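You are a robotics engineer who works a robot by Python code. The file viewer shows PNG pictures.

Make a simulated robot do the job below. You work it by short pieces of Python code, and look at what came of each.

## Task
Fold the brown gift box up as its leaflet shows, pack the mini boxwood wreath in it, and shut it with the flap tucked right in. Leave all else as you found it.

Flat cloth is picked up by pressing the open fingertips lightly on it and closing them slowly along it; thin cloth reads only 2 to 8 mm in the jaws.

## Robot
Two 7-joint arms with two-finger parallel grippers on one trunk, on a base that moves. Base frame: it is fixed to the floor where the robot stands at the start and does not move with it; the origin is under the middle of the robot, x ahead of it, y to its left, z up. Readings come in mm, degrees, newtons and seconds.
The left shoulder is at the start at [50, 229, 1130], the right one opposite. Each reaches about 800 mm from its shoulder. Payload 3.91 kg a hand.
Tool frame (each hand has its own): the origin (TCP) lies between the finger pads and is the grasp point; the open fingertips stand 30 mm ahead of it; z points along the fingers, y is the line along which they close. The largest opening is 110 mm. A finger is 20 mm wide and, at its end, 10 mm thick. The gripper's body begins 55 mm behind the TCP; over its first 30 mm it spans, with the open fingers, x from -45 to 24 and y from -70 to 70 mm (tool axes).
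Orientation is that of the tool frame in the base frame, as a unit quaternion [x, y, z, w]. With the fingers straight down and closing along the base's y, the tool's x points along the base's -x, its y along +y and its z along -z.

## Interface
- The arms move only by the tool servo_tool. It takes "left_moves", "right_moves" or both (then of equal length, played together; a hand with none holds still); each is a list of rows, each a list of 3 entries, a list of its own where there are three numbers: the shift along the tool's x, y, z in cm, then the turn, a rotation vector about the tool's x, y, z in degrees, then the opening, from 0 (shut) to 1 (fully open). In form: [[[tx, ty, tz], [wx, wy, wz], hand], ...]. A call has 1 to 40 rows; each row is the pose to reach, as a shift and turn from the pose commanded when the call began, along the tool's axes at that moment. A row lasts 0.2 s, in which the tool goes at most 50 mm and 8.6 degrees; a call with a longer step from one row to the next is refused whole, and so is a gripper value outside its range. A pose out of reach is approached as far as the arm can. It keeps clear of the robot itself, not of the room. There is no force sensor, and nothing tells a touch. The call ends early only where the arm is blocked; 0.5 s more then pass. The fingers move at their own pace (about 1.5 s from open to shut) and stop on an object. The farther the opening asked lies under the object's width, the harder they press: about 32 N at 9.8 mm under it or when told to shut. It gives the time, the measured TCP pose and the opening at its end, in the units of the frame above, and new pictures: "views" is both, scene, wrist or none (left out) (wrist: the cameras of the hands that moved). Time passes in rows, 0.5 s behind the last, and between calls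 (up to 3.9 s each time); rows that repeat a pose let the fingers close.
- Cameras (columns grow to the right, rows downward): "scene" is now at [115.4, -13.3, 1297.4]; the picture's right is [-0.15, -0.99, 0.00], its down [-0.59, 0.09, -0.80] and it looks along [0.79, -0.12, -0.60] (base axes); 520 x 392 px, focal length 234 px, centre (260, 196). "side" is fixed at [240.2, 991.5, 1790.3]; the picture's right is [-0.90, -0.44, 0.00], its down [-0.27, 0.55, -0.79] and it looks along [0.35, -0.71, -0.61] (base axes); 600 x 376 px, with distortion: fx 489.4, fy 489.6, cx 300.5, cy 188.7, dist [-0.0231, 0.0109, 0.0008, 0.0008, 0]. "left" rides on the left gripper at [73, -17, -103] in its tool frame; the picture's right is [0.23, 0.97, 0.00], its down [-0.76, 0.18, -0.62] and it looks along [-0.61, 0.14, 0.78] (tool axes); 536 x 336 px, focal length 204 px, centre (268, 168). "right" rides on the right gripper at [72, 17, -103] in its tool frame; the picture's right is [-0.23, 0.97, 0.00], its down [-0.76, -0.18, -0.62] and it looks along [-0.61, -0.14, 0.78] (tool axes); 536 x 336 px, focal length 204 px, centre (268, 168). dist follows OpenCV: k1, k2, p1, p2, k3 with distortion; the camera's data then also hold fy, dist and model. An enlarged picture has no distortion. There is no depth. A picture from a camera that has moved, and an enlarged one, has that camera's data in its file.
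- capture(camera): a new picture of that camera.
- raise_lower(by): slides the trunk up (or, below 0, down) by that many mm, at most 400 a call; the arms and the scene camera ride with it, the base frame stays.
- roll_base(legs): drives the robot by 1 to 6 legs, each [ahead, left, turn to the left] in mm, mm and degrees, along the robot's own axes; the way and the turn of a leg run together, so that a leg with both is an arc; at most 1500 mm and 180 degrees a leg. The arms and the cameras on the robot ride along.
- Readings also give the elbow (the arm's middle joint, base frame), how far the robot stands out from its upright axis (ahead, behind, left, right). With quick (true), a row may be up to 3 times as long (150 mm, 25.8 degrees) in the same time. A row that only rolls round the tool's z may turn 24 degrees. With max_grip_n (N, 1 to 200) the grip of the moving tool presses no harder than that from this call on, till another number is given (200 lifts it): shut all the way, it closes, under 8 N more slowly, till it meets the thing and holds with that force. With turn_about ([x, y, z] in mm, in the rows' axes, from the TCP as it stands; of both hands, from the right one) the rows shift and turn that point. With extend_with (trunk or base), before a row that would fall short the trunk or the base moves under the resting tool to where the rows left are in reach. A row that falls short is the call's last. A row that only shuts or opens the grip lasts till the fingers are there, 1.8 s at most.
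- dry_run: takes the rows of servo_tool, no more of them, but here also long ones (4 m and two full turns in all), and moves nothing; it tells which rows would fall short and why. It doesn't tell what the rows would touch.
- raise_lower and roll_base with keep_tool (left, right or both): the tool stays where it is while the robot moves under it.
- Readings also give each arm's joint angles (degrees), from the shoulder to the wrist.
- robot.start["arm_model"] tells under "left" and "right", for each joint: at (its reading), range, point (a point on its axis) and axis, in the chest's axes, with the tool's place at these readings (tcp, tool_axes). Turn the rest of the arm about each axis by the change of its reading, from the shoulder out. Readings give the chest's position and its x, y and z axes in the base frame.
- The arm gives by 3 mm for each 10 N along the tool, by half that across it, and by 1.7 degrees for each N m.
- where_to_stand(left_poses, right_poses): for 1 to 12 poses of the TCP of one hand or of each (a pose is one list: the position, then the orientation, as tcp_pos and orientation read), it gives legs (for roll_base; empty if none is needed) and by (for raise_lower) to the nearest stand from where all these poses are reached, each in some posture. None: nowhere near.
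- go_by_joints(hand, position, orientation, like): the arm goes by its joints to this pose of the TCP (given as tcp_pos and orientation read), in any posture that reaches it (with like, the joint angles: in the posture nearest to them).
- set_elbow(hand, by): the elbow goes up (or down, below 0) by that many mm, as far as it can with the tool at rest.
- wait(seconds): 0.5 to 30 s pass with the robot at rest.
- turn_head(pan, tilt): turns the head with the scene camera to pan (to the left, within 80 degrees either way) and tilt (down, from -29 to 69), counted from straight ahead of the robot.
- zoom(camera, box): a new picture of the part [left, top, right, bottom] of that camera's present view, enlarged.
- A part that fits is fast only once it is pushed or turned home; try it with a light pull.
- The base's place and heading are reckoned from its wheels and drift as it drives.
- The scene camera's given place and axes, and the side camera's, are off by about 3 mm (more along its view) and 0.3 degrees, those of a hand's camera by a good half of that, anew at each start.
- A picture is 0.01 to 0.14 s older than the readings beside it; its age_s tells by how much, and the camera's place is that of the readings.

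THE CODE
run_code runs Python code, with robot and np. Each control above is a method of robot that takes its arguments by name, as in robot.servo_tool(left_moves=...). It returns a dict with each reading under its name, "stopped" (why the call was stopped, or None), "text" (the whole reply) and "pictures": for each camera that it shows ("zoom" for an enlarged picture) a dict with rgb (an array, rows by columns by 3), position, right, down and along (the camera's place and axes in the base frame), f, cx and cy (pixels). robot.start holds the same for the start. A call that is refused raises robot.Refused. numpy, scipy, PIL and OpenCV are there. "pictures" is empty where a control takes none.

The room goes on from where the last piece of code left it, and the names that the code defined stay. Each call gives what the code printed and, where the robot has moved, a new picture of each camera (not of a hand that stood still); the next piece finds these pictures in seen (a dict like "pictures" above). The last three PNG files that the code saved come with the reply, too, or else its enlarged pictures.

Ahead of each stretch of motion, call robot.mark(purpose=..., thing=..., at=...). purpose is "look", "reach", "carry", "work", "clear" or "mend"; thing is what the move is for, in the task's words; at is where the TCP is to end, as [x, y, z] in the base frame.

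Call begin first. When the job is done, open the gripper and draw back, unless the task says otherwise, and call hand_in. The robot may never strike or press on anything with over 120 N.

Request:
begin()

```text
The code runs in /workdir/runs/start0.
time: 0.0
left_tcp_pos: [468.4, 110.4, 1037.8]
left_orientation: [-0.001, 1.0, 0.0, 0.001]
left_finger_gap: 109.9
left_joint angles: [110.4, 30.2, -99.6, 94.2, -72.5, 89.6, -117.5]
left_elbow: [313.0, 367.6, 1224.8]
right_tcp_pos: [344.4, -234.1, 1015.2]
right_orientation: [0.0, 1.0, 0.002, 0.002]
right_finger_gap: 110.1
right_joint angles: [68.6, 56.5, -48.7, 128.0, -85.0, 115.2, -111.5]
right_elbow: [225.5, -479.4, 1074.4]
trunk travel left (down, up): [-350.0, 153.0]
robot x, y, heading: [-2.5, -3.8, 0.0]
stands out: [513.0, 295.0, 432.0, 549.0]
chest position: [-1.5, 0.1, 1130.9]
chest axes: [[1.0, 0.0, 0.0], [0.0, 1.0, 0.0], [0.0, 0.0, 1.0]]
head pan, tilt: [-8.8, 36.7]
at 0 s; pictures: scene, right, left, side
```

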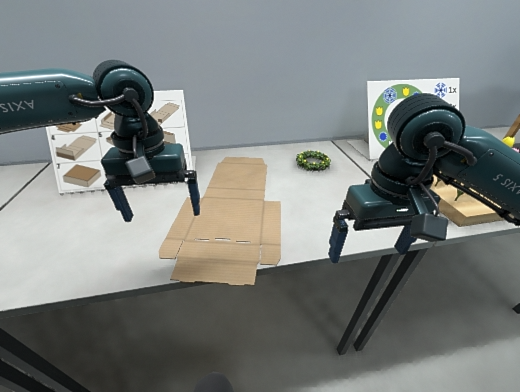

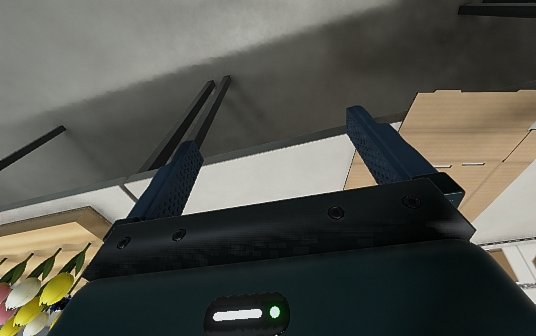

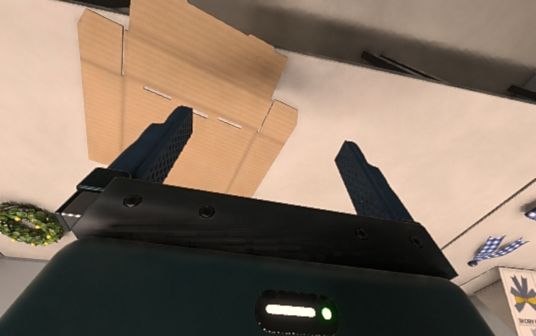

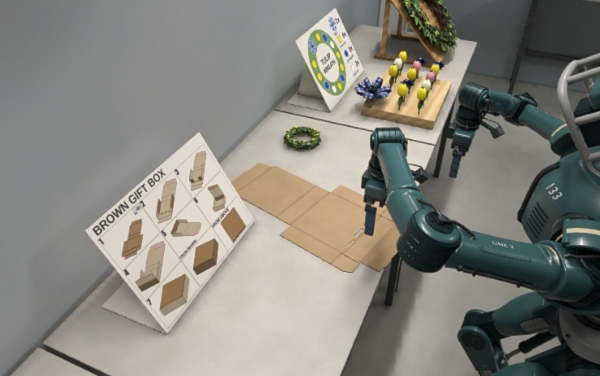

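```python
from PIL import Image
def save(p,name):
    Image.fromarray(np.asarray(p['rgb']).astype('uint8')).save(name)
r=robot.zoom(camera='side',box=[75,120,265,340]); save(r['pictures']['zoom'],'a.png'); print(r['text'])
r=robot.zoom(camera='scene',box=[40,80,200,200]); save(r['pictures']['zoom'],'b.png')
r=robot.zoom(camera='scene',box=[140,140,340,300]); save(r['pictures']['zoom'],'c.png')
print(robot.start.keys())
print(robot.start['arm_model'])
print(robot.start['text'])
```

```text
1.70 times; it has an f, cx and cy of its own
dict_keys(['stopped', 'text', 'time', 'left_tcp_pos', 'left_orientation', 'left_finger_gap', 'left_joint angles', 'left_elbow', 'right_tcp_pos', 'right_orientation', 'right_finger_gap', 'right_joint angles', 'right_elbow', 'trunk travel left (down, up)', 'robot x, y, heading', 'stands out', 'chest position', 'chest axes', 'head pan, tilt', 'pictures', 'arm_model'])
{'left': {'at': [110.37, 30.15, -99.64, 94.16, -72.48, 89.62, -117.48], 'range': [[-66.0, 170.0], [-23.0, 147.0], [-147.0, 147.0], [2.0, 144.0], [-164.0, 164.0], [-115.0, 115.0], [-172.0, 172.0]], 'point': [[50.0, 164.6, 0.0], [50.0, 229.0, 0.0], [125.4, 275.7, 28.0], [311.7, 367.7, 93.6], [373.1, 291.3, 99.0], [467.4, 110.4, 97.7], [467.4, 110.5, 42.7]], 'axis': [[0.0, -1.0, 0.0], [-0.3481, 0.0, 0.9374], [-0.8106, -0.5023, -0.301], [0.2643, 0.1449, -0.9535], [-0.4624, 0.8866, 0.0065], [0.8867, 0.4624, 0.0004], [-0.0004, -0.0001, 1.0]], 'slides': [False, False, False, False, False, False, False], 'tcp': [467.5, 110.5, -92.3], 'tool_axes': [[-1.0, -0.001, -0.0004], [-0.001, 1.0, 0.0001], [0.0004, 0.0001, -1.0]]}, 'right': {'at': [68.58, 56.49, -48.74, 128.05, -85.02, 115.16, -111.54], 'range': [[-66.0, 170.0], [-23.0, 147.0], [-147.0, 147.0], [2.0, 144.0], [-164.0, 164.0], [-115.0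, 115.0], [-172.0, 172.0]], 'point': [[50.0, -164.6, 0.0], [50.0, -229.0, 0.0], [97.8, -306.5, -18.8], [225.8, -479.2, -54.8], [276.0, -406.5, -12.2], [343.8, -235.0, 75.0], [343.8, -234.8, 20.0]], 'axis': [[0.0, -1.0, 0.0], [-0.3652, 0.0, -0.9309], [0.514, -0.8338, -0.2016], [-0.2373, -0.3641, 0.9006], [0.3324, 0.8407, 0.4275], [-0.93, 0.3677, 0.0001], [0.0009, 0.0024, -1.0]], 'slides': [False, False, False, False, False, False, False], 'tcp': [344.0, -234.5, -115.0], 'tool_axes': [[-1.0, 0.0005, -0.0009], [0.0005, 1.0, 0.0024], [0.0009, 0.0024, -1.0]]}}
time: 0.0
left_tcp_pos: [468.4, 110.4, 1037.8]
left_orientation: [-0.001, 1.0, 0.0, 0.001]
left_finger_gap: 109.9
left_joint angles: [110.4, 30.2, -99.6, 94.2, -72.5, 89.6, -117.5]
left_elbow: [313.0, 367.6, 1224.8]
right_tcp_pos: [344.4, -234.1, 1015.2]
right_orientation: [0.0, 1.0, 0.002, 0.002]
right_finger_gap: 110.1
right_joint angles: [68.6, 56.5, -48.7, 128.0, -85.0, 115.2, -111.5]
right_elbow: [225.5, -479.4, 1074.4]
trunk travel left (down, up): [-350.0, 153.0]
robot x, y, heading: [-2.5, -3.8, 0.0]
stands out: [513.0, 295.0, 432.0, 549.0]
chest position: [-1.5, 0.1, 1130.9]
chest axes: [[1.0, 0.0, 0.0], [0.0, 1.0, 0.0], [0.0, 0.0, 1.0]]
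head pan, tilt: [-8.8, 36.7]
at 0 s; pictures: a.png, b.png, c.png
```

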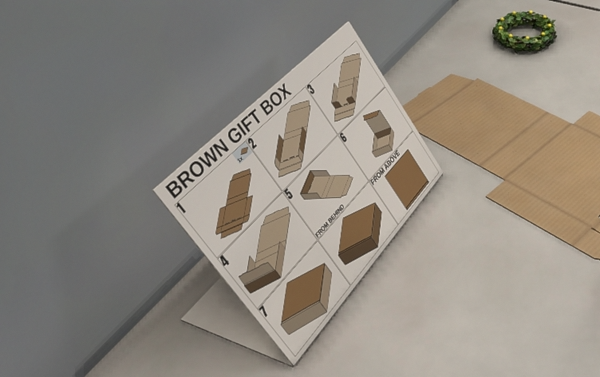

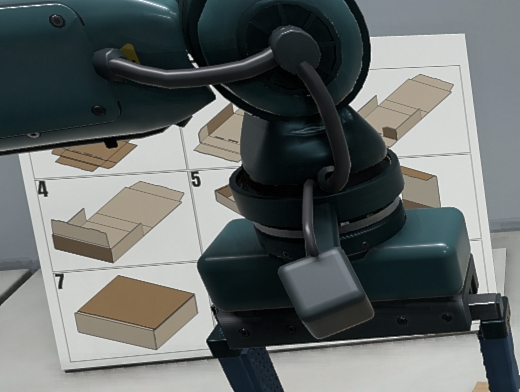

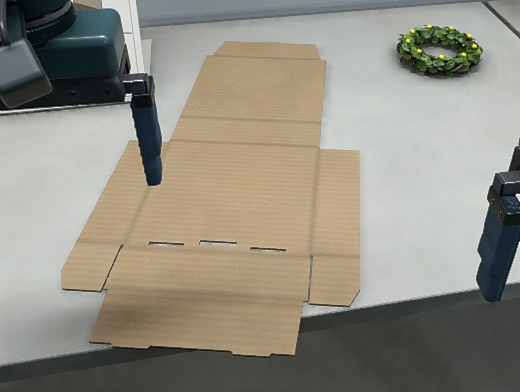

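```python
import cv2
r=robot.zoom(camera='side',box=[80,125,260,337]); p=r['pictures']['zoom']; print({k:v for k,v in p.items() if k!='rgb'}, p['rgb'].shape)
def zoom(cam,box,name=None):
    r=robot.zoom(camera=cam,box=box); p=r['pictures']['zoom']
    if name: save(p,name)
    return p
def proj(p,X):
    X=np.atleast_2d(np.asarray(X,float))-np.asarray(p['position'])
    z=X@np.asarray(p['along']); 
    return np.stack([p['cx']+p['f']*(X@np.asarray(p['right']))/z, p['cy']+p['f']*(X@np.asarray(p['down']))/z],1)
def ray(p,u,v):
    d=np.asarray(p['along'])+(u-p['cx'])/p['f']*np.asarray(p['right'])+(v-p['cy'])/p['f']*np.asarray(p['down'])
    return np.asarray(p['position'],float),d/np.linalg.norm(d)
def onz(p,u,v,z):
    o,d=ray(p,u,v); return o+d*(z-o[2])/d[2]
def tri(obs):
    A=np.zeros((3,3));b=np.zeros(3)
    for p,u,v in obs:
        o,d=ray(p,u,v);M=np.eye(3)-np.outer(d,d);A+=M;b+=M@o
    X=np.linalg.solve(A,b)
    res=[np.linalg.norm(np.cross(X-ray(p,u,v)[0],ray(p,u,v)[1])) for p,u,v in obs]
    return X,res
# mosaic of high zooms into the first zoom's pixel frame at 4x
p0=zoom('side',[75,120,265,340])
S=4
def mosaic(cam,p0,boxes,S):
    H,W=p0['rgb'].shape[:2]
    out=cv2.resize(np.asarray(p0['rgb']),(W*S,H*S),interpolation=cv2.INTER_CUBIC)
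    def K(p,s=1): return np.array([[p['f']*s,0,p['cx']*s],[0,p['f']*s,p['cy']*s],[0,0,1]])
    def R(p): return np.array([p['right'],p['down'],p['along']])
    for b in boxes:
        p=zoom(cam,b)
        Hm=K(p0,S)@R(p0)@np.linalg.inv(R(p))@np.linalg.inv(K(p))
        w=cv2.warpPerspective(np.asarray(p['rgb']),Hm,(W*S,H*S),flags=cv2.INTER_CUBIC)
        m=cv2.warpPerspective(np.ones(p['rgb'].shape[:2],np.uint8),Hm,(W*S,H*S),flags=cv2.INTER_NEAREST)
        m=cv2.erode(m,np.ones((7,7),np.uint8))
        out[m>0]=w[m>0]
    return out
boxes=[[x,y,x+100,y+62] for x in (80,160) for y in (125,175,225,275)]
m=mosaic('side',p0,boxes,S)
src=np.float32([[153,189],[349,22],[443,174],[295,365]])*S
dst=np.float32([[0,0],[1500,0],[1500,1150],[0,1150]])
w=cv2.warpPerspective(m,cv2.getPerspectiveTransform(src,dst),(1500,1150),flags=cv2.INTER_CUBIC)
Image.fromarray(w).save('leaf.png')
```

```text
{'position': array([ 240.2,  991.5, 1790.3]), 'right': array([-0.8977, -0.4405,  0.    ]), 'down': array([-0.2696,  0.5495, -0.7908]), 'along': array([ 0.3484, -0.71  , -0.612 ]), 'f': 864.7, 'cx': 531.8, 'cy': 113.3, 'age_s': 0.106} (377, 600, 3)
at 0 s; pictures: leaf.png
```

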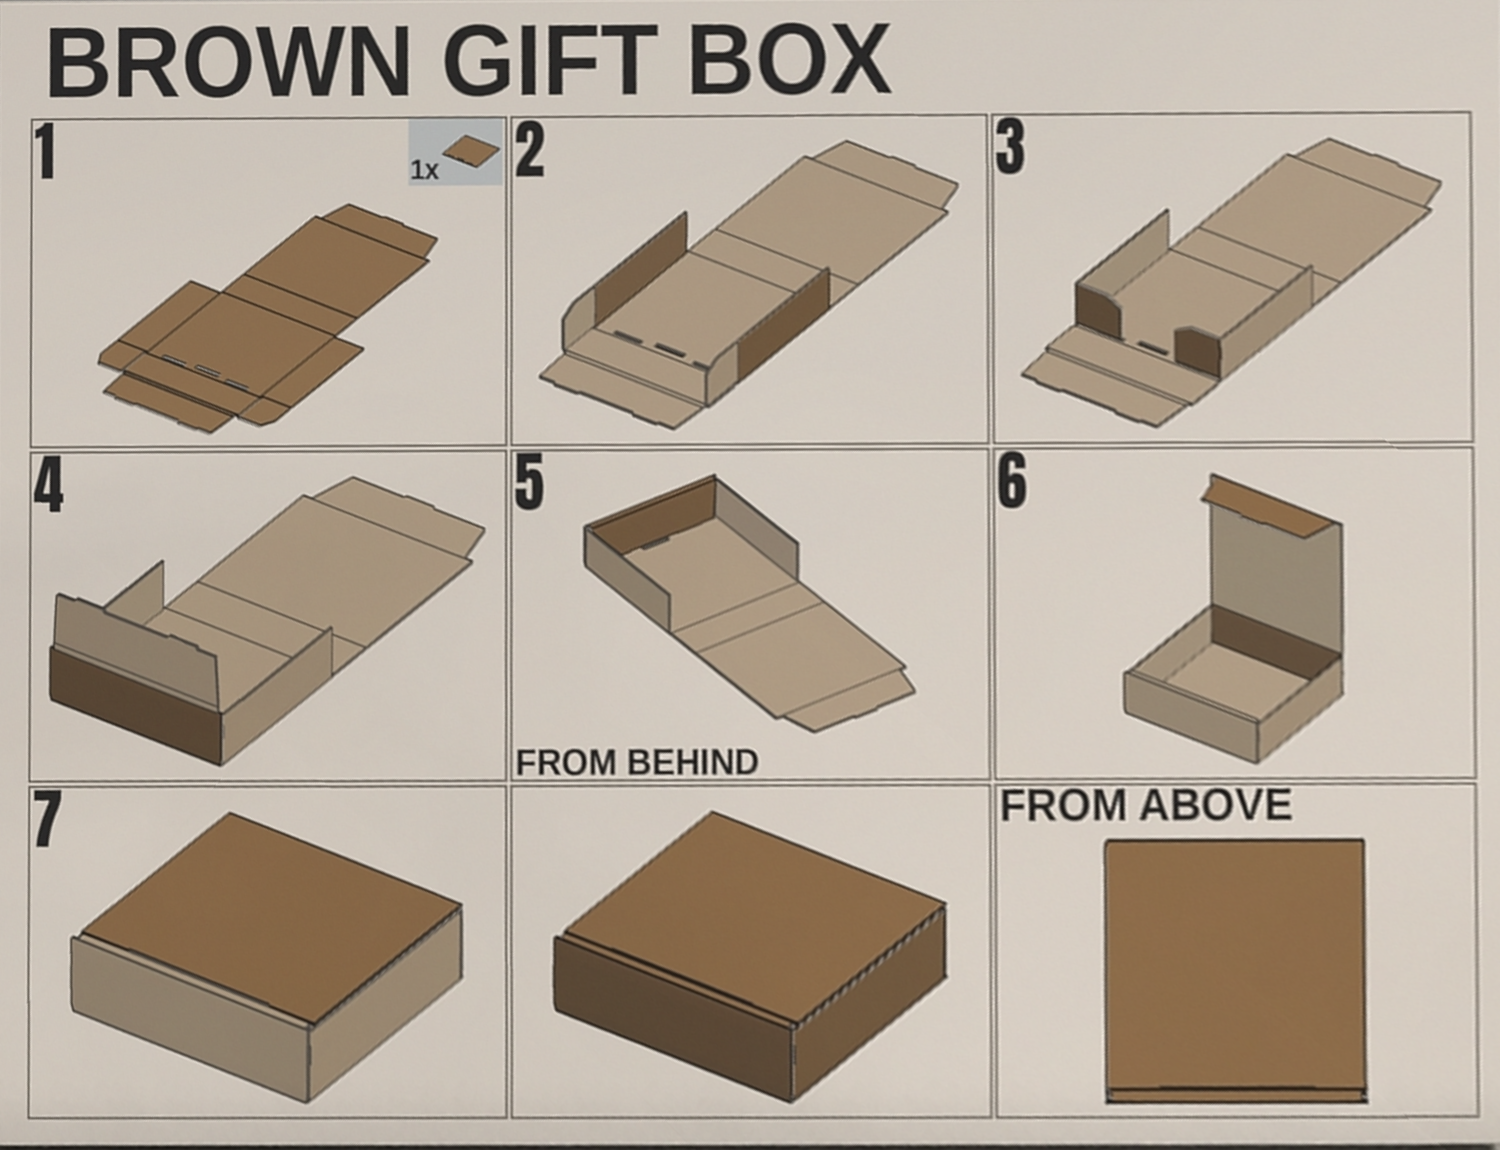

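```python
pa=zoom('scene',[150,215,290,295],'a.png')
pb=zoom('scene',[185,148,295,228],'b.png')
pc=zoom('side',[225,150,405,280],'c.png')
for p in (pa,pb,pc): print({k:v for k,v in p.items() if k!='rgb'})
```

```text
{'position': array([ 115.4,  -13.3, 1297.4]), 'right': array([-0.1524, -0.9883,  0.    ]), 'down': array([-0.5912,  0.0912, -0.8013]), 'along': array([ 0.792 , -0.1222, -0.5982]), 'f': 871.1, 'cx': 408.6, 'cy': -23.1, 'age_s': 0.104}
{'position': array([ 115.4,  -13.3, 1297.4]), 'right': array([-0.1524, -0.9883,  0.    ]), 'down': array([-0.5912,  0.0912, -0.8013]), 'along': array([ 0.792 , -0.1222, -0.5982]), 'f': 1108.6, 'cx': 354.5, 'cy': 233.8, 'age_s': 0.104}
{'position': array([ 240.2,  991.5, 1790.3]), 'right': array([-0.8977, -0.4405,  0.    ]), 'down': array([-0.2696,  0.5495, -0.7908]), 'along': array([ 0.3484, -0.71  , -0.612 ]), 'f': 1416.6, 'cx': 258.0, 'cy': 112.0, 'age_s': 0.106}
at 0 s; pictures: a.png, b.png, c.png
```

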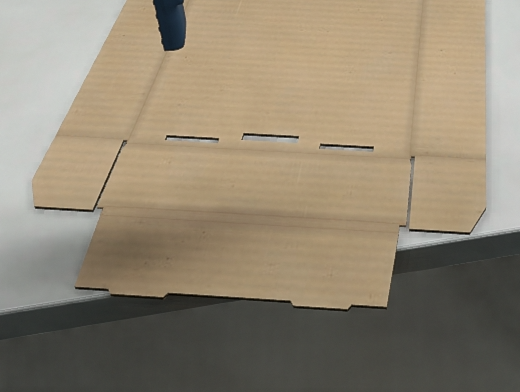

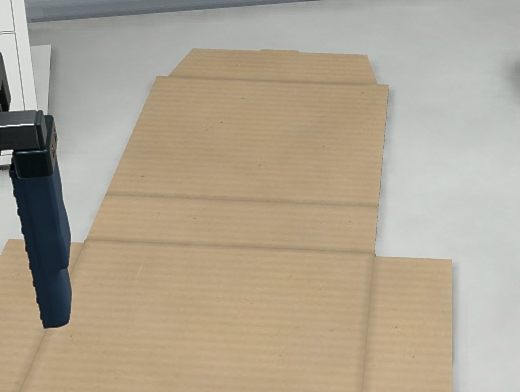

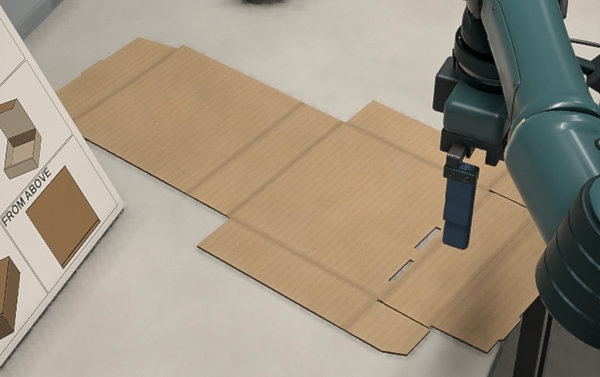

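```python
np.set_printoptions(precision=1,suppress=True)
pts={'Rwall far outer':[(pb,452,260),(pc,373,100)],
'Rwall far inner':[(pb,375.5,256),(pc,347,122.5)],
'Lwall far outer':[(pb,8,239.5),(pc,196.5,246)],
'Lwall far inner':[(pb,85,242),(pc,228,217)],
'lid R corner':[(pb,389,85),(pc,185,45)],
'flap R corner':[(pb,367,55),(pc,139,38)],
'Lear':[(pa,95,209),(pc,407,353)],
'Lear2':[(pa,34,207),(pc,382,351)],
'Lslit':[(pa,124,141),(pc,378,299)],
'innerL':[(pa,76,287),(pc,488,351)],
}
for k,v in pts.items(): print(k,*tri(v))
pl=robot.capture(camera='left')['pictures']['left']
print({k:v for k,v in pl.items() if k!='rgb'})
pl1=zoom('left',[60,0,320,163],'a.png')
```

```text
Rwall far outer [ 666.8 -163.4  855.6] [np.float64(2.828210937555311), np.float64(2.8282109375550584)]
Rwall far inner [ 676.6 -114.5  856.4] [np.float64(2.1950534312475747), np.float64(2.1950534312475067)]
Lwall far outer [731.2 123.7 855.7] [np.float64(1.486723795586482), np.float64(1.4867237955862136)]
Lwall far inner [722.9  73.1 854.7] [np.float64(2.0980660960150166), np.float64(2.0980660960150574)]
lid R corner [ 899.8 -163.9  856.2] [np.float64(2.847781767881005), np.float64(2.8477817678809823)]
flap R corner [ 955.2 -154.6  855.2] [np.float64(2.4880690528129734), np.float64(2.488069052812822)]
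Lear [510.3 136.  829. ] [np.float64(2.3553601424198063), np.float64(2.3553601424197628)]
Lear2 [516.5 167.7 846.3] [np.float64(8.39647655875737), np.float64(8.396476558757318)]
Lslit [546.9 114.3 857.2] [np.float64(1.8273666215701125), np.float64(1.827366621570011)]
innerL [435.9 129.9 856.8] [np.float64(1.2514119291193315), np.float64(1.2514119291193977)]
{'position': array([ 395.4,   93.3, 1142.4]), 'right': array([-0.2,  1. ,  0. ]), 'down': array([0.8, 0.2, 0.6]), 'along': array([ 0.6,  0.1, -0.8]), 'f': 203.9, 'cx': 268.0, 'cy': 168.0, 'age_s': 0.112}
at 0 s; pictures: a.png
```

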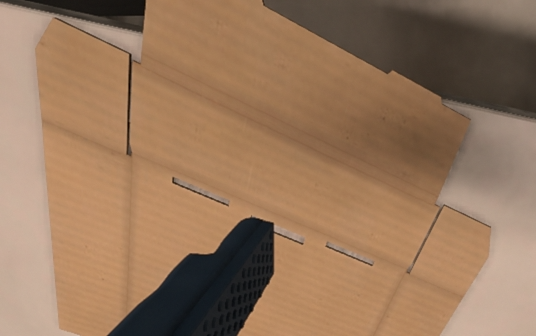

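```python
pts={'Lslit':[(pa,124,141),(pl1,409,272)],'Rslit':[(pa,413,157),(pl1,129,154)],
'innerL':[(pa,76,287),(pl1,470,119)],'Lear':[(pa,95,208),(pl1,443,206)],'Lear2':[(pa,34,206),(pl1,490,228)],'Rear':[(pa,409,230),(pl1,130,53)],'Rear2':[(pa,471,232),(pl1,55,18)],
'slotR':[(pa,373,147),(pl1,173,179)]}
for k,v in pts.items(): print(k,*tri(v))
from PIL import ImageDraw
def ortho(ps,org,ex,ey,ur,vr,s,z=None,grid=20):
    # picture: columns along ex, rows along -ey
    us=np.arange(ur[0],ur[1],1/s); vs=np.arange(vr[1],vr[0],-1/s)
    U,V=np.meshgrid(us,vs)
    X=np.asarray(org)+U[...,None]*np.asarray(ex)+V[...,None]*np.asarray(ey)
    out=np.zeros(U.shape+(3,),np.uint8)
    for p in ps:
        uv=proj(p,X.reshape(-1,3)).reshape(U.shape+(2,)).astype(np.float32)-0.5
        H,W=p['rgb'].shape[:2]
        m=(uv[...,0]>=0)&(uv[...,0]<W-1)&(uv[...,1]>=0)&(uv[...,1]<H-1)
        w=cv2.remap(np.ascontiguousarray(p['rgb']),uv[...,0],uv[...,1],cv2.INTER_CUBIC)
        out[m]=w[m]
    im=Image.fromarray(out);d=ImageDraw.Draw(im)
    if grid:
        for u in range(int(np.ceil(ur[0]/grid))*grid,ur[1],grid):
            x=(u-ur[0])*s; d.line([x,0,x,8],fill=(255,0,0)); d.text((x+1,9),str(u),fill=(255,0,0))
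        for v in range(int(np.ceil(vr[0]/grid))*grid,vr[1],grid):
            y=(vr[1]-v)*s; d.line([0,y,8,y],fill=(255,0,0)); d.text((9,y-4),str(v),fill=(255,0,0))
            for u in range(int(np.ceil(ur[0]/grid))*grid,ur[1],grid):
                x=(u-ur[0])*s; d.point([(x,y),(x+1,y),(x,y+1),(x+1,y+1)],fill=(0,0,255))
    return im
ps0=robot.capture(camera='scene')['pictures']['scene']
sc=[ps0,pa,pb]+[zoom('scene',[x,y,x+87,y+65]) for x in (150,210,270) for y in (135,185,235)]
ortho(sc,[0,0,856],[0,-1,0],[1,0,0],(-260,400),(340,1060),1.8,grid=50).save('a.png')
```

```text
Lslit [553.9 116.2 848.5] [np.float64(1.267307757851414), np.float64(1.2673077578515382)]
Rslit [509.4 -78.1 849.9] [np.float64(1.9816496924713165), np.float64(1.9816496924712537)]
innerL [440.3 131.6 849.1] [np.float64(1.0453529570095856), np.float64(1.045352957009613)]
Lear [497.4 128.6 848.9] [np.float64(0.7286754157166743), np.float64(0.7286754157165843)]
Lear2 [505.4 166.8 848.3] [np.float64(1.3110575318311217), np.float64(1.311057531831058)]
Rear [451.4 -66.6 849.6] [np.float64(2.0414646533823055), np.float64(2.0414646533823593)]
Rear2 [ 444.2 -104.1  849.1] [np.float64(1.6759074343779923), np.float64(1.6759074343778555)]
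slotR [519.1 -51.8 852.6] [np.float64(1.2025495637542576), np.float64(1.2025495637543517)]
at 0 s; pictures: a.png
```

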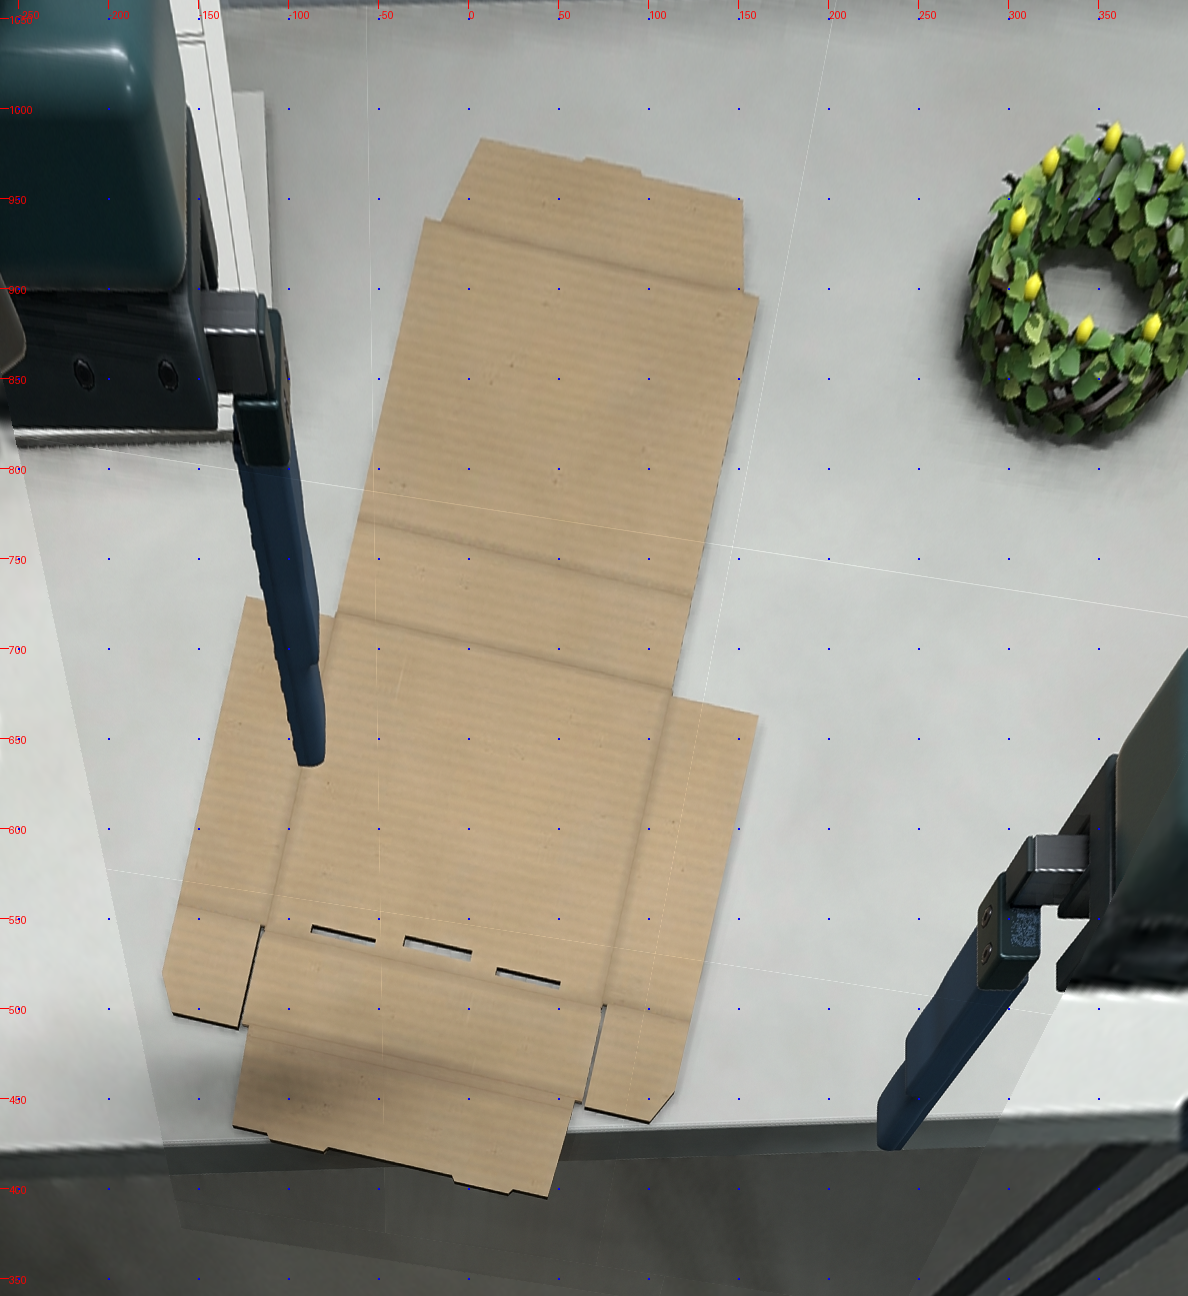

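```python
from scipy.spatial.transform import Rotation as Rot, Slerp
np.set_printoptions(precision=2,suppress=True)
st=robot.start
def pose(r,h): return np.array(r[h+'_tcp_pos'],float),Rot.from_quat(r[h+'_orientation'])
def fingerpts(P,R,gap):
    out=[]
    for s in (-1,1):
        for x in (-10,10):
            for y in (gap/2,gap/2+10):
                out.append(P+R.apply([x,s*y,30]))
        out.append(P+R.apply([0,s*gap/2,0]))
    return np.array(out)
def overlay(p,X,name=None,k=2,lines=None):
    im=Image.fromarray(np.asarray(p['rgb'])).resize((p['rgb'].shape[1]*k,p['rgb'].shape[0]*k),Image.BICUBIC);d=ImageDraw.Draw(im)
    if X is not None:
      for u,v in proj(p,X)*k: d.ellipse([u-2,v-2,u+2,v+2],fill=(255,0,0))
    for L in (lines or []):
        d.line([tuple(q) for q in proj(p,L)*k],fill=(255,0,0),width=1)
    if name: im.save(name)
    return im
FL=fingerpts(*pose(st,'left'),110);FR=fingerpts(*pose(st,'right'),110)
z1=zoom('scene',[100,150,210,233]); overlay(z1,FL,'a.png')
z2=zoom('scene',[320,185,440,275]); overlay(z2,FR,'b.png')
z3=zoom('side',[340,95,520,245]); overlay(z3,np.vstack([FL,FR]),'c.png')
```

```text
at 0 s; pictures: a.png, b.png, c.png
```

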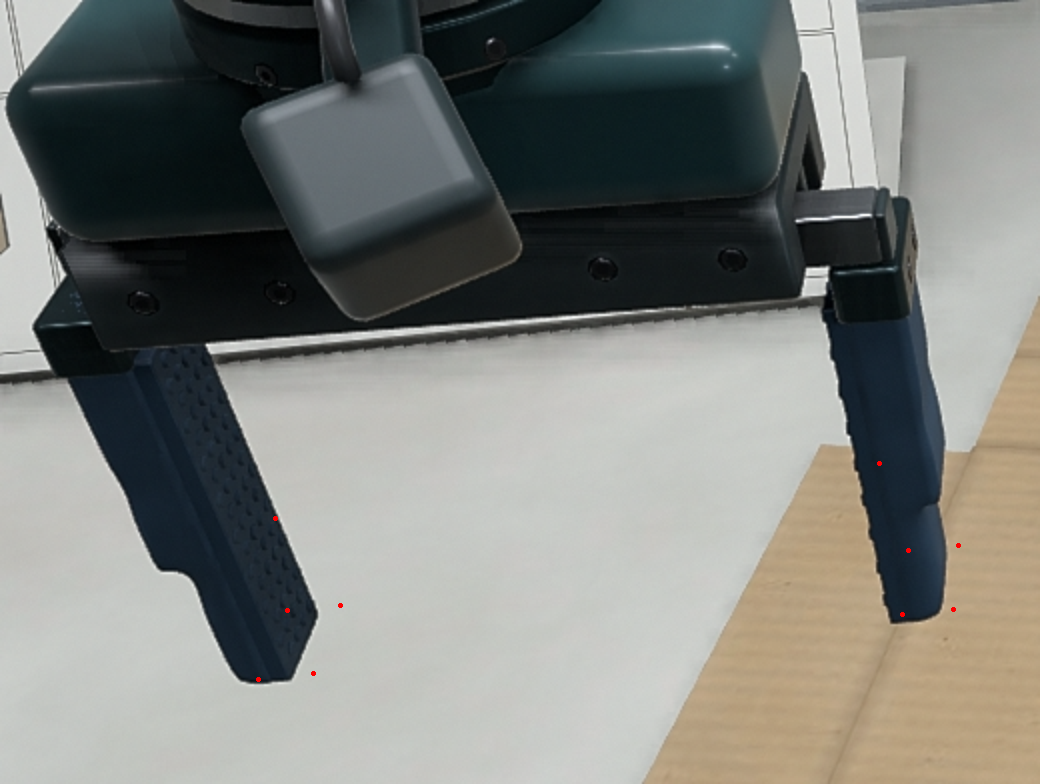

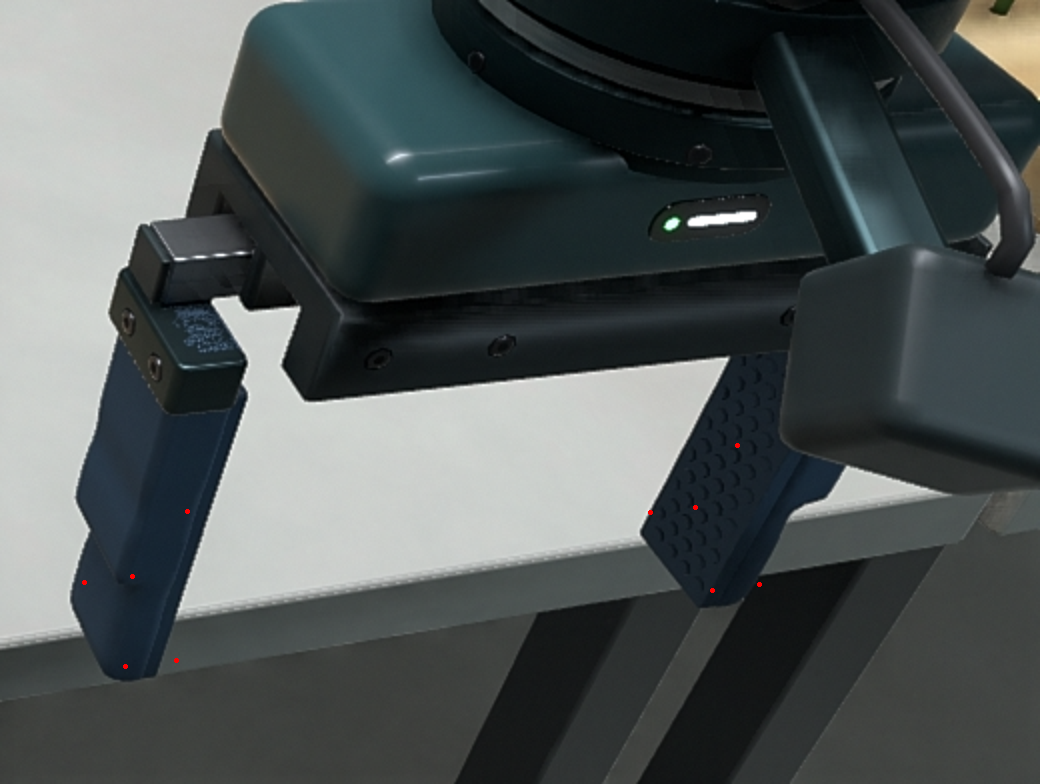

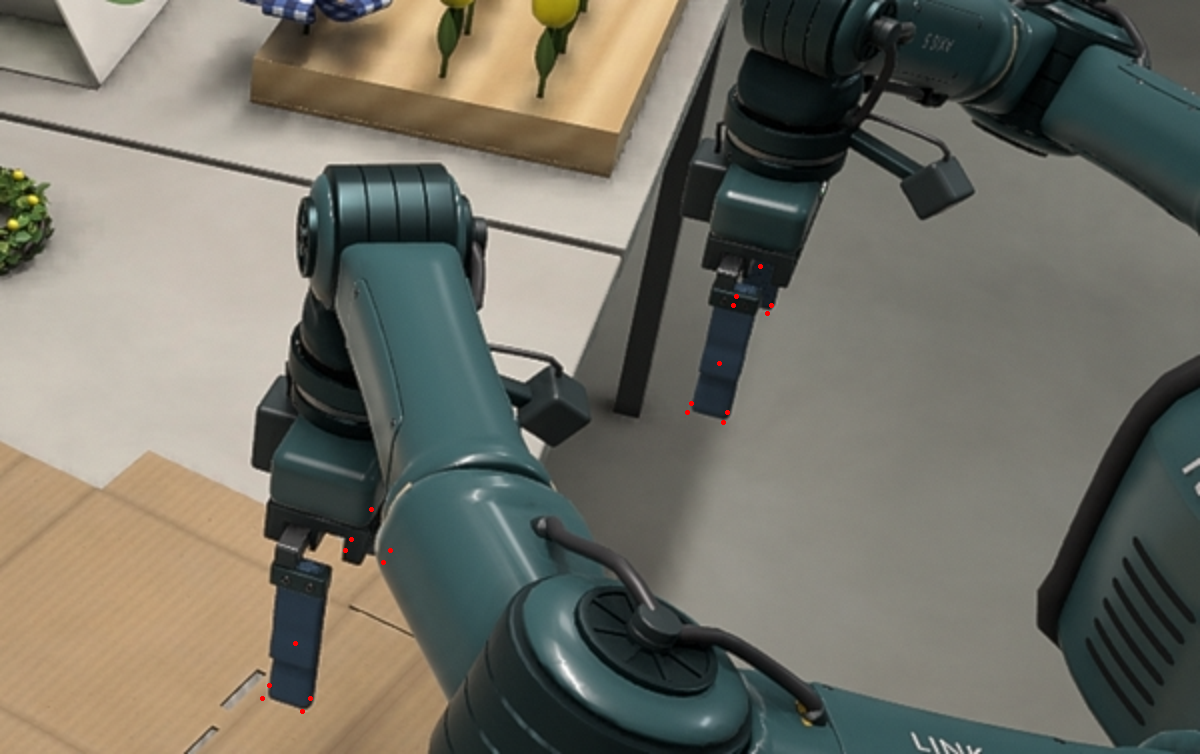

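```python
z4=zoom('left',[140,80,400,243]); overlay(z4,FL,'a.png')
z5=zoom('right',[140,70,400,233]); overlay(z5,FR,'b.png')
z6=zoom('right',[330,60,536,220]); overlay(z6,None,'c.png')
```

```text
at 0 s; pictures: a.png, b.png, c.png
```

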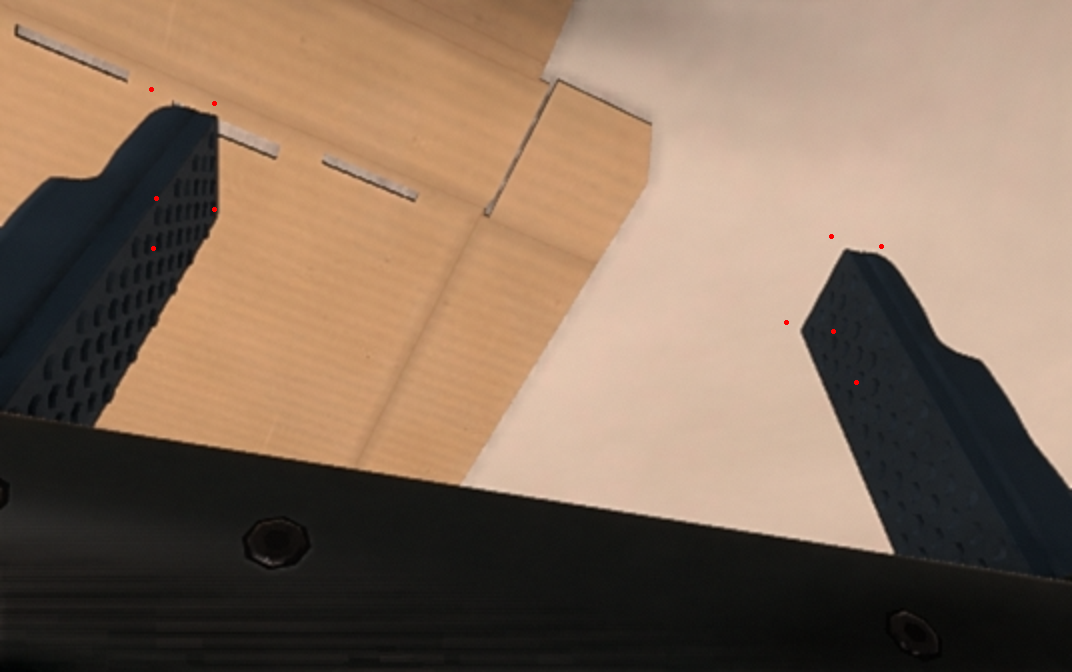

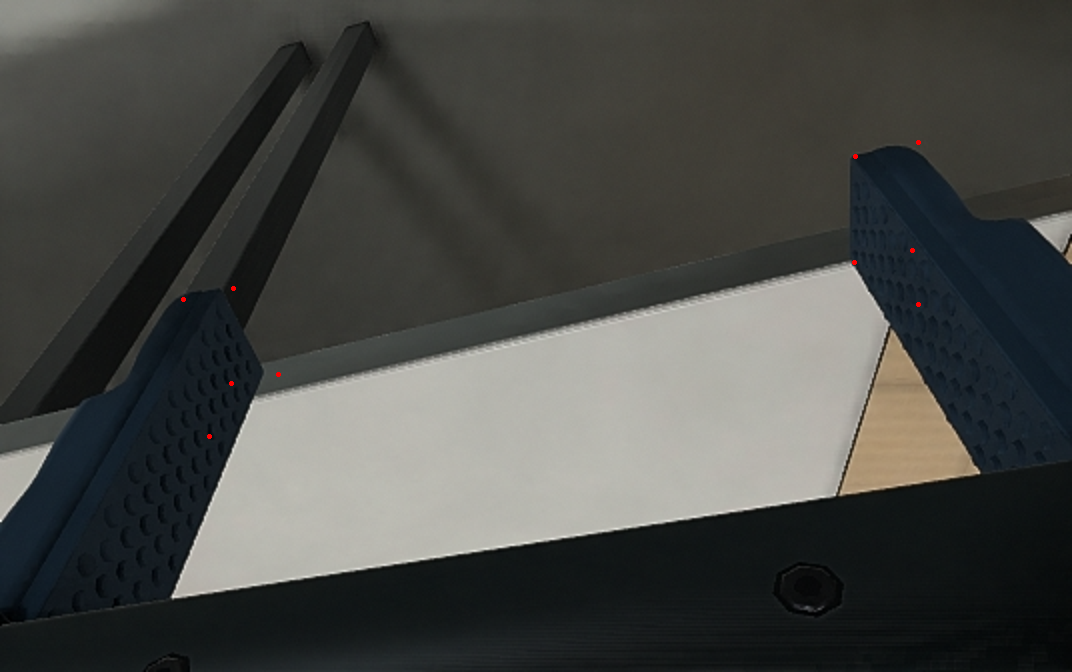

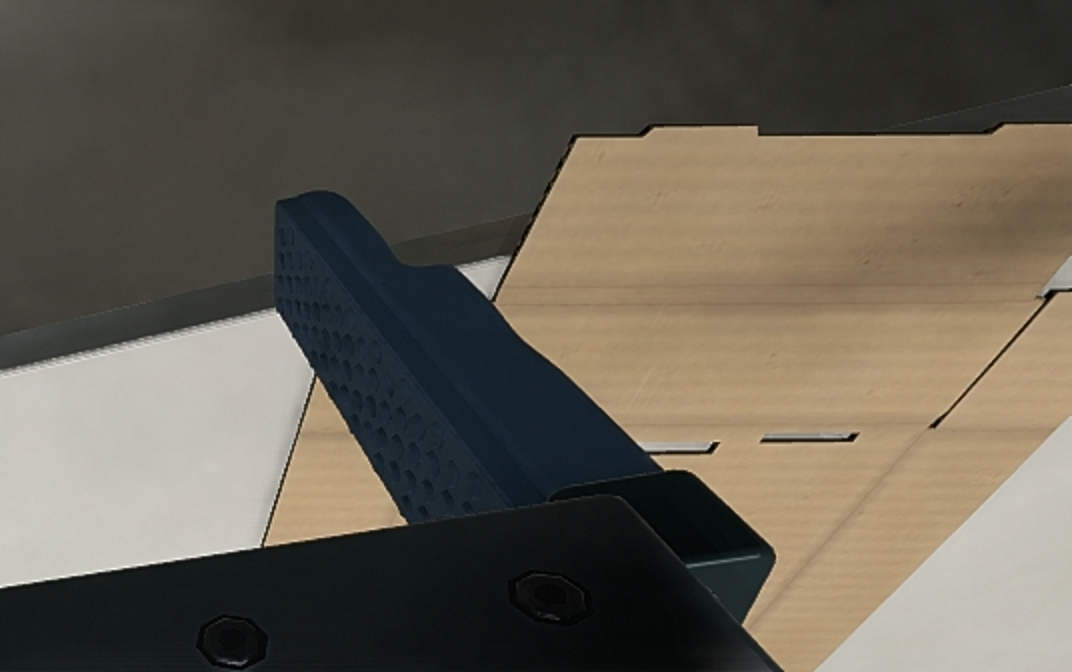

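```python
from scipy.optimize import least_squares
pa1=zoom('scene',[155,235,235,295]); overlay(pa1,None,'a.png')
pa2=zoom('scene',[210,232,290,292]); overlay(pa2,None,'b.png')
pc1=zoom('side',[300,205,400,280]); overlay(pc1,None,'c.png')
```

```text
at 0 s; pictures: a.png, b.png, c.png
```

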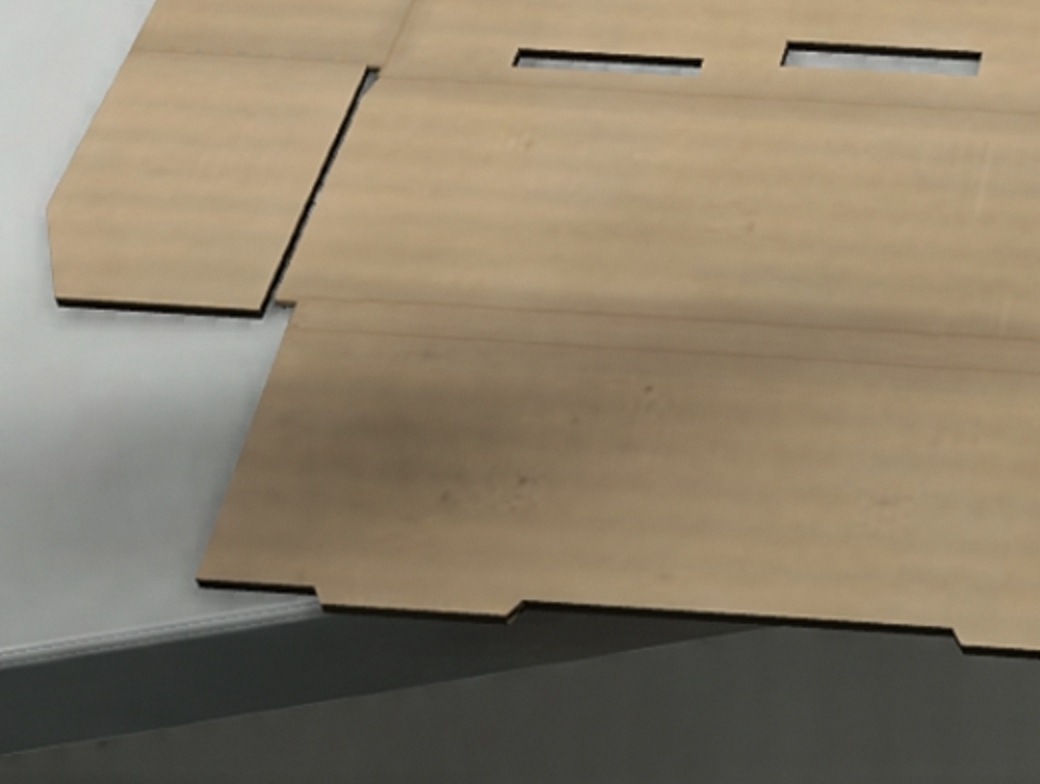

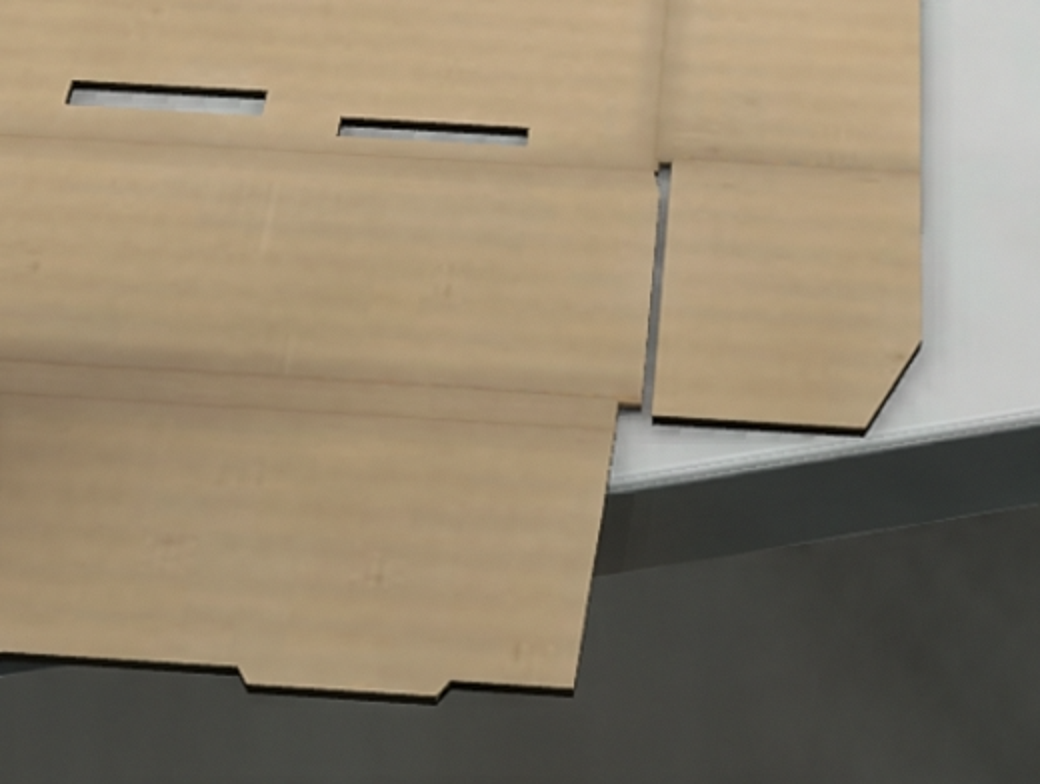

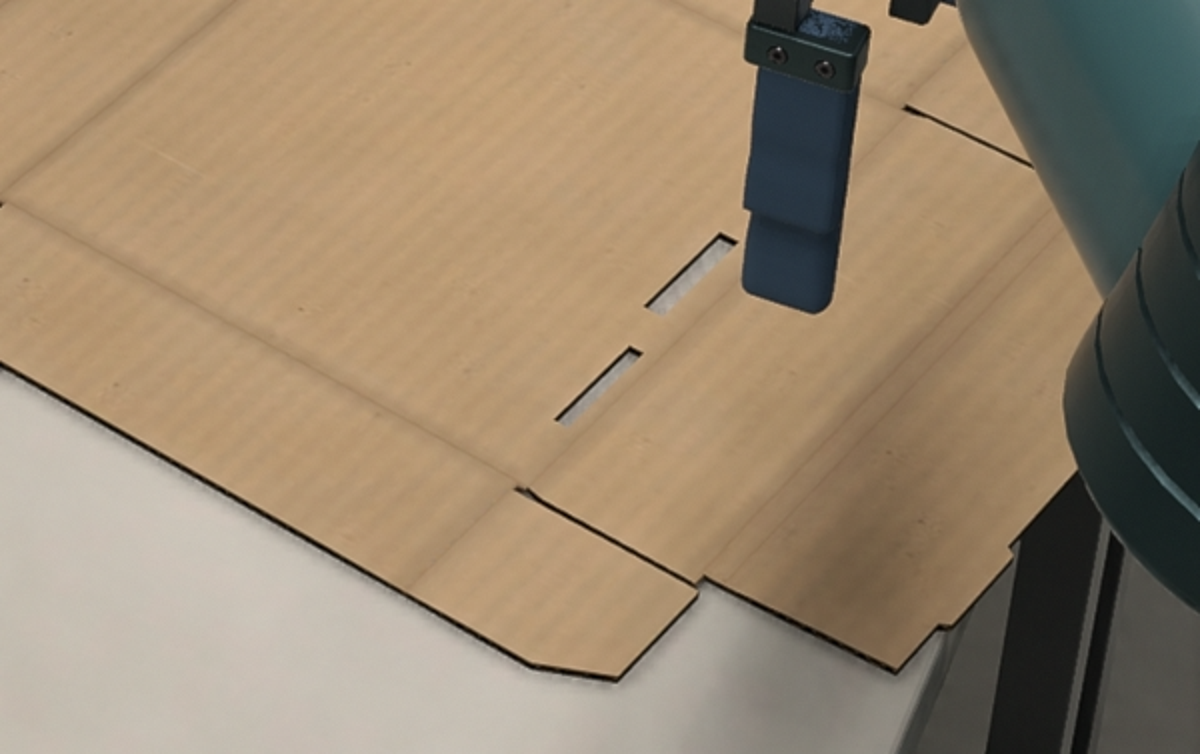

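```python
def corr(p,c):
    # c: 3 shift (cam axes), 3 rotvec deg (cam axes)
    M=np.array([p['right'],p['down'],p['along']],float).T
    M2=M@Rot.from_rotvec(np.radians(c[3:])).as_matrix()
    q=dict(p); q['position']=np.asarray(p['position'])+M@c[:3]; q['right'],q['down'],q['along']=M2.T
    return q
cams=['scene','side','left','right']
h=0.5
B={ # top-surface points
'Lear_in':[('scene',pa1,263*h,310*h),('side',pc1,698*h,594*h),('left',z4,557*h,81*h),('right',z6,1051*h,293*h)],
'Lear_ch1':[('scene',pa1,56*h,298*h),('side',pc1,617*h,676*h),('left',z4,651*h,125*h)],
'Lear_ch2':[('scene',pa1,47*h,210*h),('side',pc1,534*h,663*h),('left',z4,648*h,182*h)],
'innerL':[('scene',pa1,196*h,579*h),('side',pc1,896*h,667*h),('left',pl1,470,119.5)],
'innerR':[('scene',pa2,574*h,689*h),('right',z6,577*h,137*h)],
'slotL_fl':[('scene',pa1,519*h,48*h),('side',pc1,555*h,420*h),('left',z4,415*h,202*h),('right',z6,852*h,442*h)],
'slotL_fr':[('scene',pa1,704*h,58*h),('side',pc1,630*h,346*h),('left',z4,321*h,164*h),('right',z6,760*h,442*h)],
'slotM_fl':[('scene',pa1,788*h,41*h),('side',pc1,644*h,306*h),('left',z4,277*h,159*h),('right',z6,712*h,454*h)],
'slotR_fr':[('scene',pa2,529*h,128*h),('left',z4,15*h,37*h)],
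'Lslit':[('scene',pa1,368*h,66*h),('side',pc1,514*h,489*h),('left',z4,490*h,217*h),('right',z6,936*h,429*h)],
'Rslit':[('scene',pa2,671*h,162*h),('side',pc1,909*h,104*h),('left',pl1,127,154)],
'Rear_in':[('scene',pa2,652*h,416*h),('left',pl1,130,54)],
'Rear_ch1':[('scene',pa2,865*h,427*h),('left',pl1,55,19)],
'Rwall_fo':[('scene',pb,452,260),('side',pc,373,100)],
'Rwall_fi':[('scene',pb,375.5,256),('side',pc,347,122.5)],
'Lwall_fo':[('scene',pb,8,239.5),('side',pc,196.5,246)],
'lidR':[('scene',pb,389,85),('side',pc,185,45)],
'flapR':[('scene',pb,367,55),('side',pc,139,38)]}
Fo=[('scene',z1,'left',1,1,291,680),('scene',z1,'left',-1,1,317,614),('scene',z1,'left',1,-1,892,622),
('scene',z2,'right',1,1,156,677),('scene',z2,'right',1,-1,699,605),('scene',z2,'right',-1,-1,640,533),
('left',z4,'left',1,-1,217,117),('left',z4,'left',-1,-1,218,214),('left',z4,'left',1,1,847,249),('left',z4,'left',-1,1,801,330),
('right',z5,'right',1,-1,221,289),('right',z5,'right',-1,-1,263,372),('right',z5,'right',1,1,850,157),('right',z5,'right',-1,1,851,259)]
keys=list(B)
x0=np.concatenate([np.zeros(24),[10,55,30,852],np.zeros(12)]+[onz(B[k][0][1],B[k][0][2],B[k][0][3],852)[:2] for k in keys])
def res(x):
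    C={c:x[6*i:6*i+6] for i,c in enumerate(cams)}
    out=[]
    for c in cams:
        s=1 if c in('scene','side') else .55
        out+=list(C[c][:3]/np.array([2.5,2.5,4])/s)+list(C[c][3:]/0.25/s)
    a,b,cc,z=x[24:28]; out+=[(a-10)/1,(b-55)/1,(cc-30)/0.7]
    out+=list(x[28:31]/0.5)+list(x[31:34]/0.1)+list(x[34:37]/0.5)+list(x[37:40]/0.1)
    for i,k in enumerate(keys):
        X=np.array([*x[40+2*i:42+2*i],z])
        for c,p,u,v in B[k]: out+=list((proj(corr(p,C[c]),X)[0]-[u,v])/0.8)
    for c,p,hd,sx,sy,u,v in Fo:
        P,R=pose(st,hd)
        if c=='scene':
            e=x[28:34] if hd=='left' else x[34:40]; P=P+e[:3]; R=Rot.from_rotvec(np.radians(e[3:]))*R
        out+=list((proj(corr(p,C[c]),P+R.apply([sx*a,sy*b,cc]))[0]-[u/2,v/2])/1.0)
    for hd,u,v in (('left',291,704),('right',710,415)):
        P,R=pose(st,hd); out+=list((proj(corr(z3,C['side']),P+R.apply([0,b+7,cc]))[0]-[u/2,v/2])/1.5)
    return np.array(out)
sol=least_squares(res,x0,loss='soft_l1'); x=sol.x
cov=np.linalg.inv(sol.jac.T@sol.jac)
CAL={c:x[6*i:6*i+6] for i,c in enumerate(cams)}
print(CAL,x[24:28],np.sqrt(np.diag(cov))[24:28],x[28:40],np.sqrt(np.mean(sol.fun**2)),np.abs(sol.fun).max())
BP={k:x[40+2*i:42+2*i] for i,k in enumerate(keys)}
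for k in keys: print(k,BP[k])
```

```text
{'scene': array([ 0.69, -2.27,  0.69,  0.02,  0.23, -0.29]), 'side': array([-0.09, -1.5 ,  0.43, -0.12, -0.1 ,  0.01]), 'left': array([-0.9 , -1.6 ,  0.25,  0.04, -0.28,  0.09]), 'right': array([ 1.43,  0.22,  0.06, -0.01,  0.11, -0.06])} [  9.47  55.95  30.01 852.11] [0.14 0.2  0.62 1.04] [-0.02 -0.01 -0.04 -0.   -0.    0.   -0.    0.1  -0.16 -0.01  0.    0.03] 0.5396101289389748 2.6310193696794215
Lear_in [495.01 125.11]
Lear_ch1 [503.03 162.26]
Lear_ch2 [524.11 167.66]
innerL [439.88 128.52]
innerR [400.01 -48.35]
slotL_fl [552.42  83.76]
slotL_fr [544.53  47.92]
slotM_fl [546.68  31.61]
slotR_fr [521.29 -55.88]
Lslit [552.22 112.67]
Rslit [508.54 -81.88]
Rear_in [451.05 -69.12]
Rear_ch1 [ 443.33 -105.76]
Rwall_fo [ 671.46 -167.32]
Rwall_fi [ 682.13 -118.46]
Lwall_fo [735.7 121.3]
lidR [ 906.25 -167.98]
flapR [ 961.05 -158.28]
at 0 s; pictures: none, as the robot has not moved
```

```python
def cz(cam,box,name=None):
    return corr(zoom(cam,box,name),CAL[cam])
def ccap(cam): return corr(robot.capture(camera=cam)['pictures'][cam],CAL[cam])
ev=np.append(BP['Lslit']-BP['Rslit'],0); print(np.linalg.norm(ev)); ev/=np.linalg.norm(ev)
e2=BP['Lwall_fo']-BP['Rwall_fo']; print(np.degrees(np.arctan2(-ev[0],ev[1])),np.degrees(np.arctan2(-e2[0],e2[1])),np.linalg.norm(e2))
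th0=np.radians(-12.6); eu=np.array([np.cos(th0),np.sin(th0),0]); ev=np.array([-np.sin(th0),np.cos(th0),0])
O0=np.append((BP['Lslit']+BP['Rslit'])/2,852.1)
for k in keys: print(k,(np.append(BP[k],852.1)-O0)@np.array([eu,ev]).T)
scc=[corr(p,CAL['scene']) for p in sc]
ortho(scc,O0,-ev,eu,(-160,160),(-130,200),4,grid=10).save('a.png')
sd=[ccap('side')]+[cz('side',[x,y,x+100,y+62]) for x in (215,300) for y in (155,210)]
ortho(sd[1:],O0,-ev,eu,(-160,160),(150,470),4,grid=10).save('b.png')
print(O0)
```

```text
199.3922694592896
-12.655984731578208 -12.548519894519664 295.6768216761455
Lear_in [-58.46  99.36]
Lear_ch1 [-58.73 137.36]
Lear_ch2 [-39.33 147.23]
innerL [-112.99   90.66]
innerR [-113.32  -90.65]
slotL_fl [ 6.6  71.52]
slotL_fr [ 6.71 34.82]
slotM_fl [12.37 19.38]
slotR_fr [  6.68 -71.54]
Lslit [ 0.1 99.7]
Rslit [ -0.1 -99.7]
Rear_in [-58.98 -99.78]
Rear_ch1 [ -58.52 -137.22]
Rwall_fo [ 177.54 -147.54]
Rwall_fi [177.29 -97.53]
Lwall_fo [177.28 148.14]
lidR [406.82 -96.96]
flapR [458.18 -75.55]
[530.38  15.39 852.1 ]
at 0 s; pictures: a.png, b.png
```

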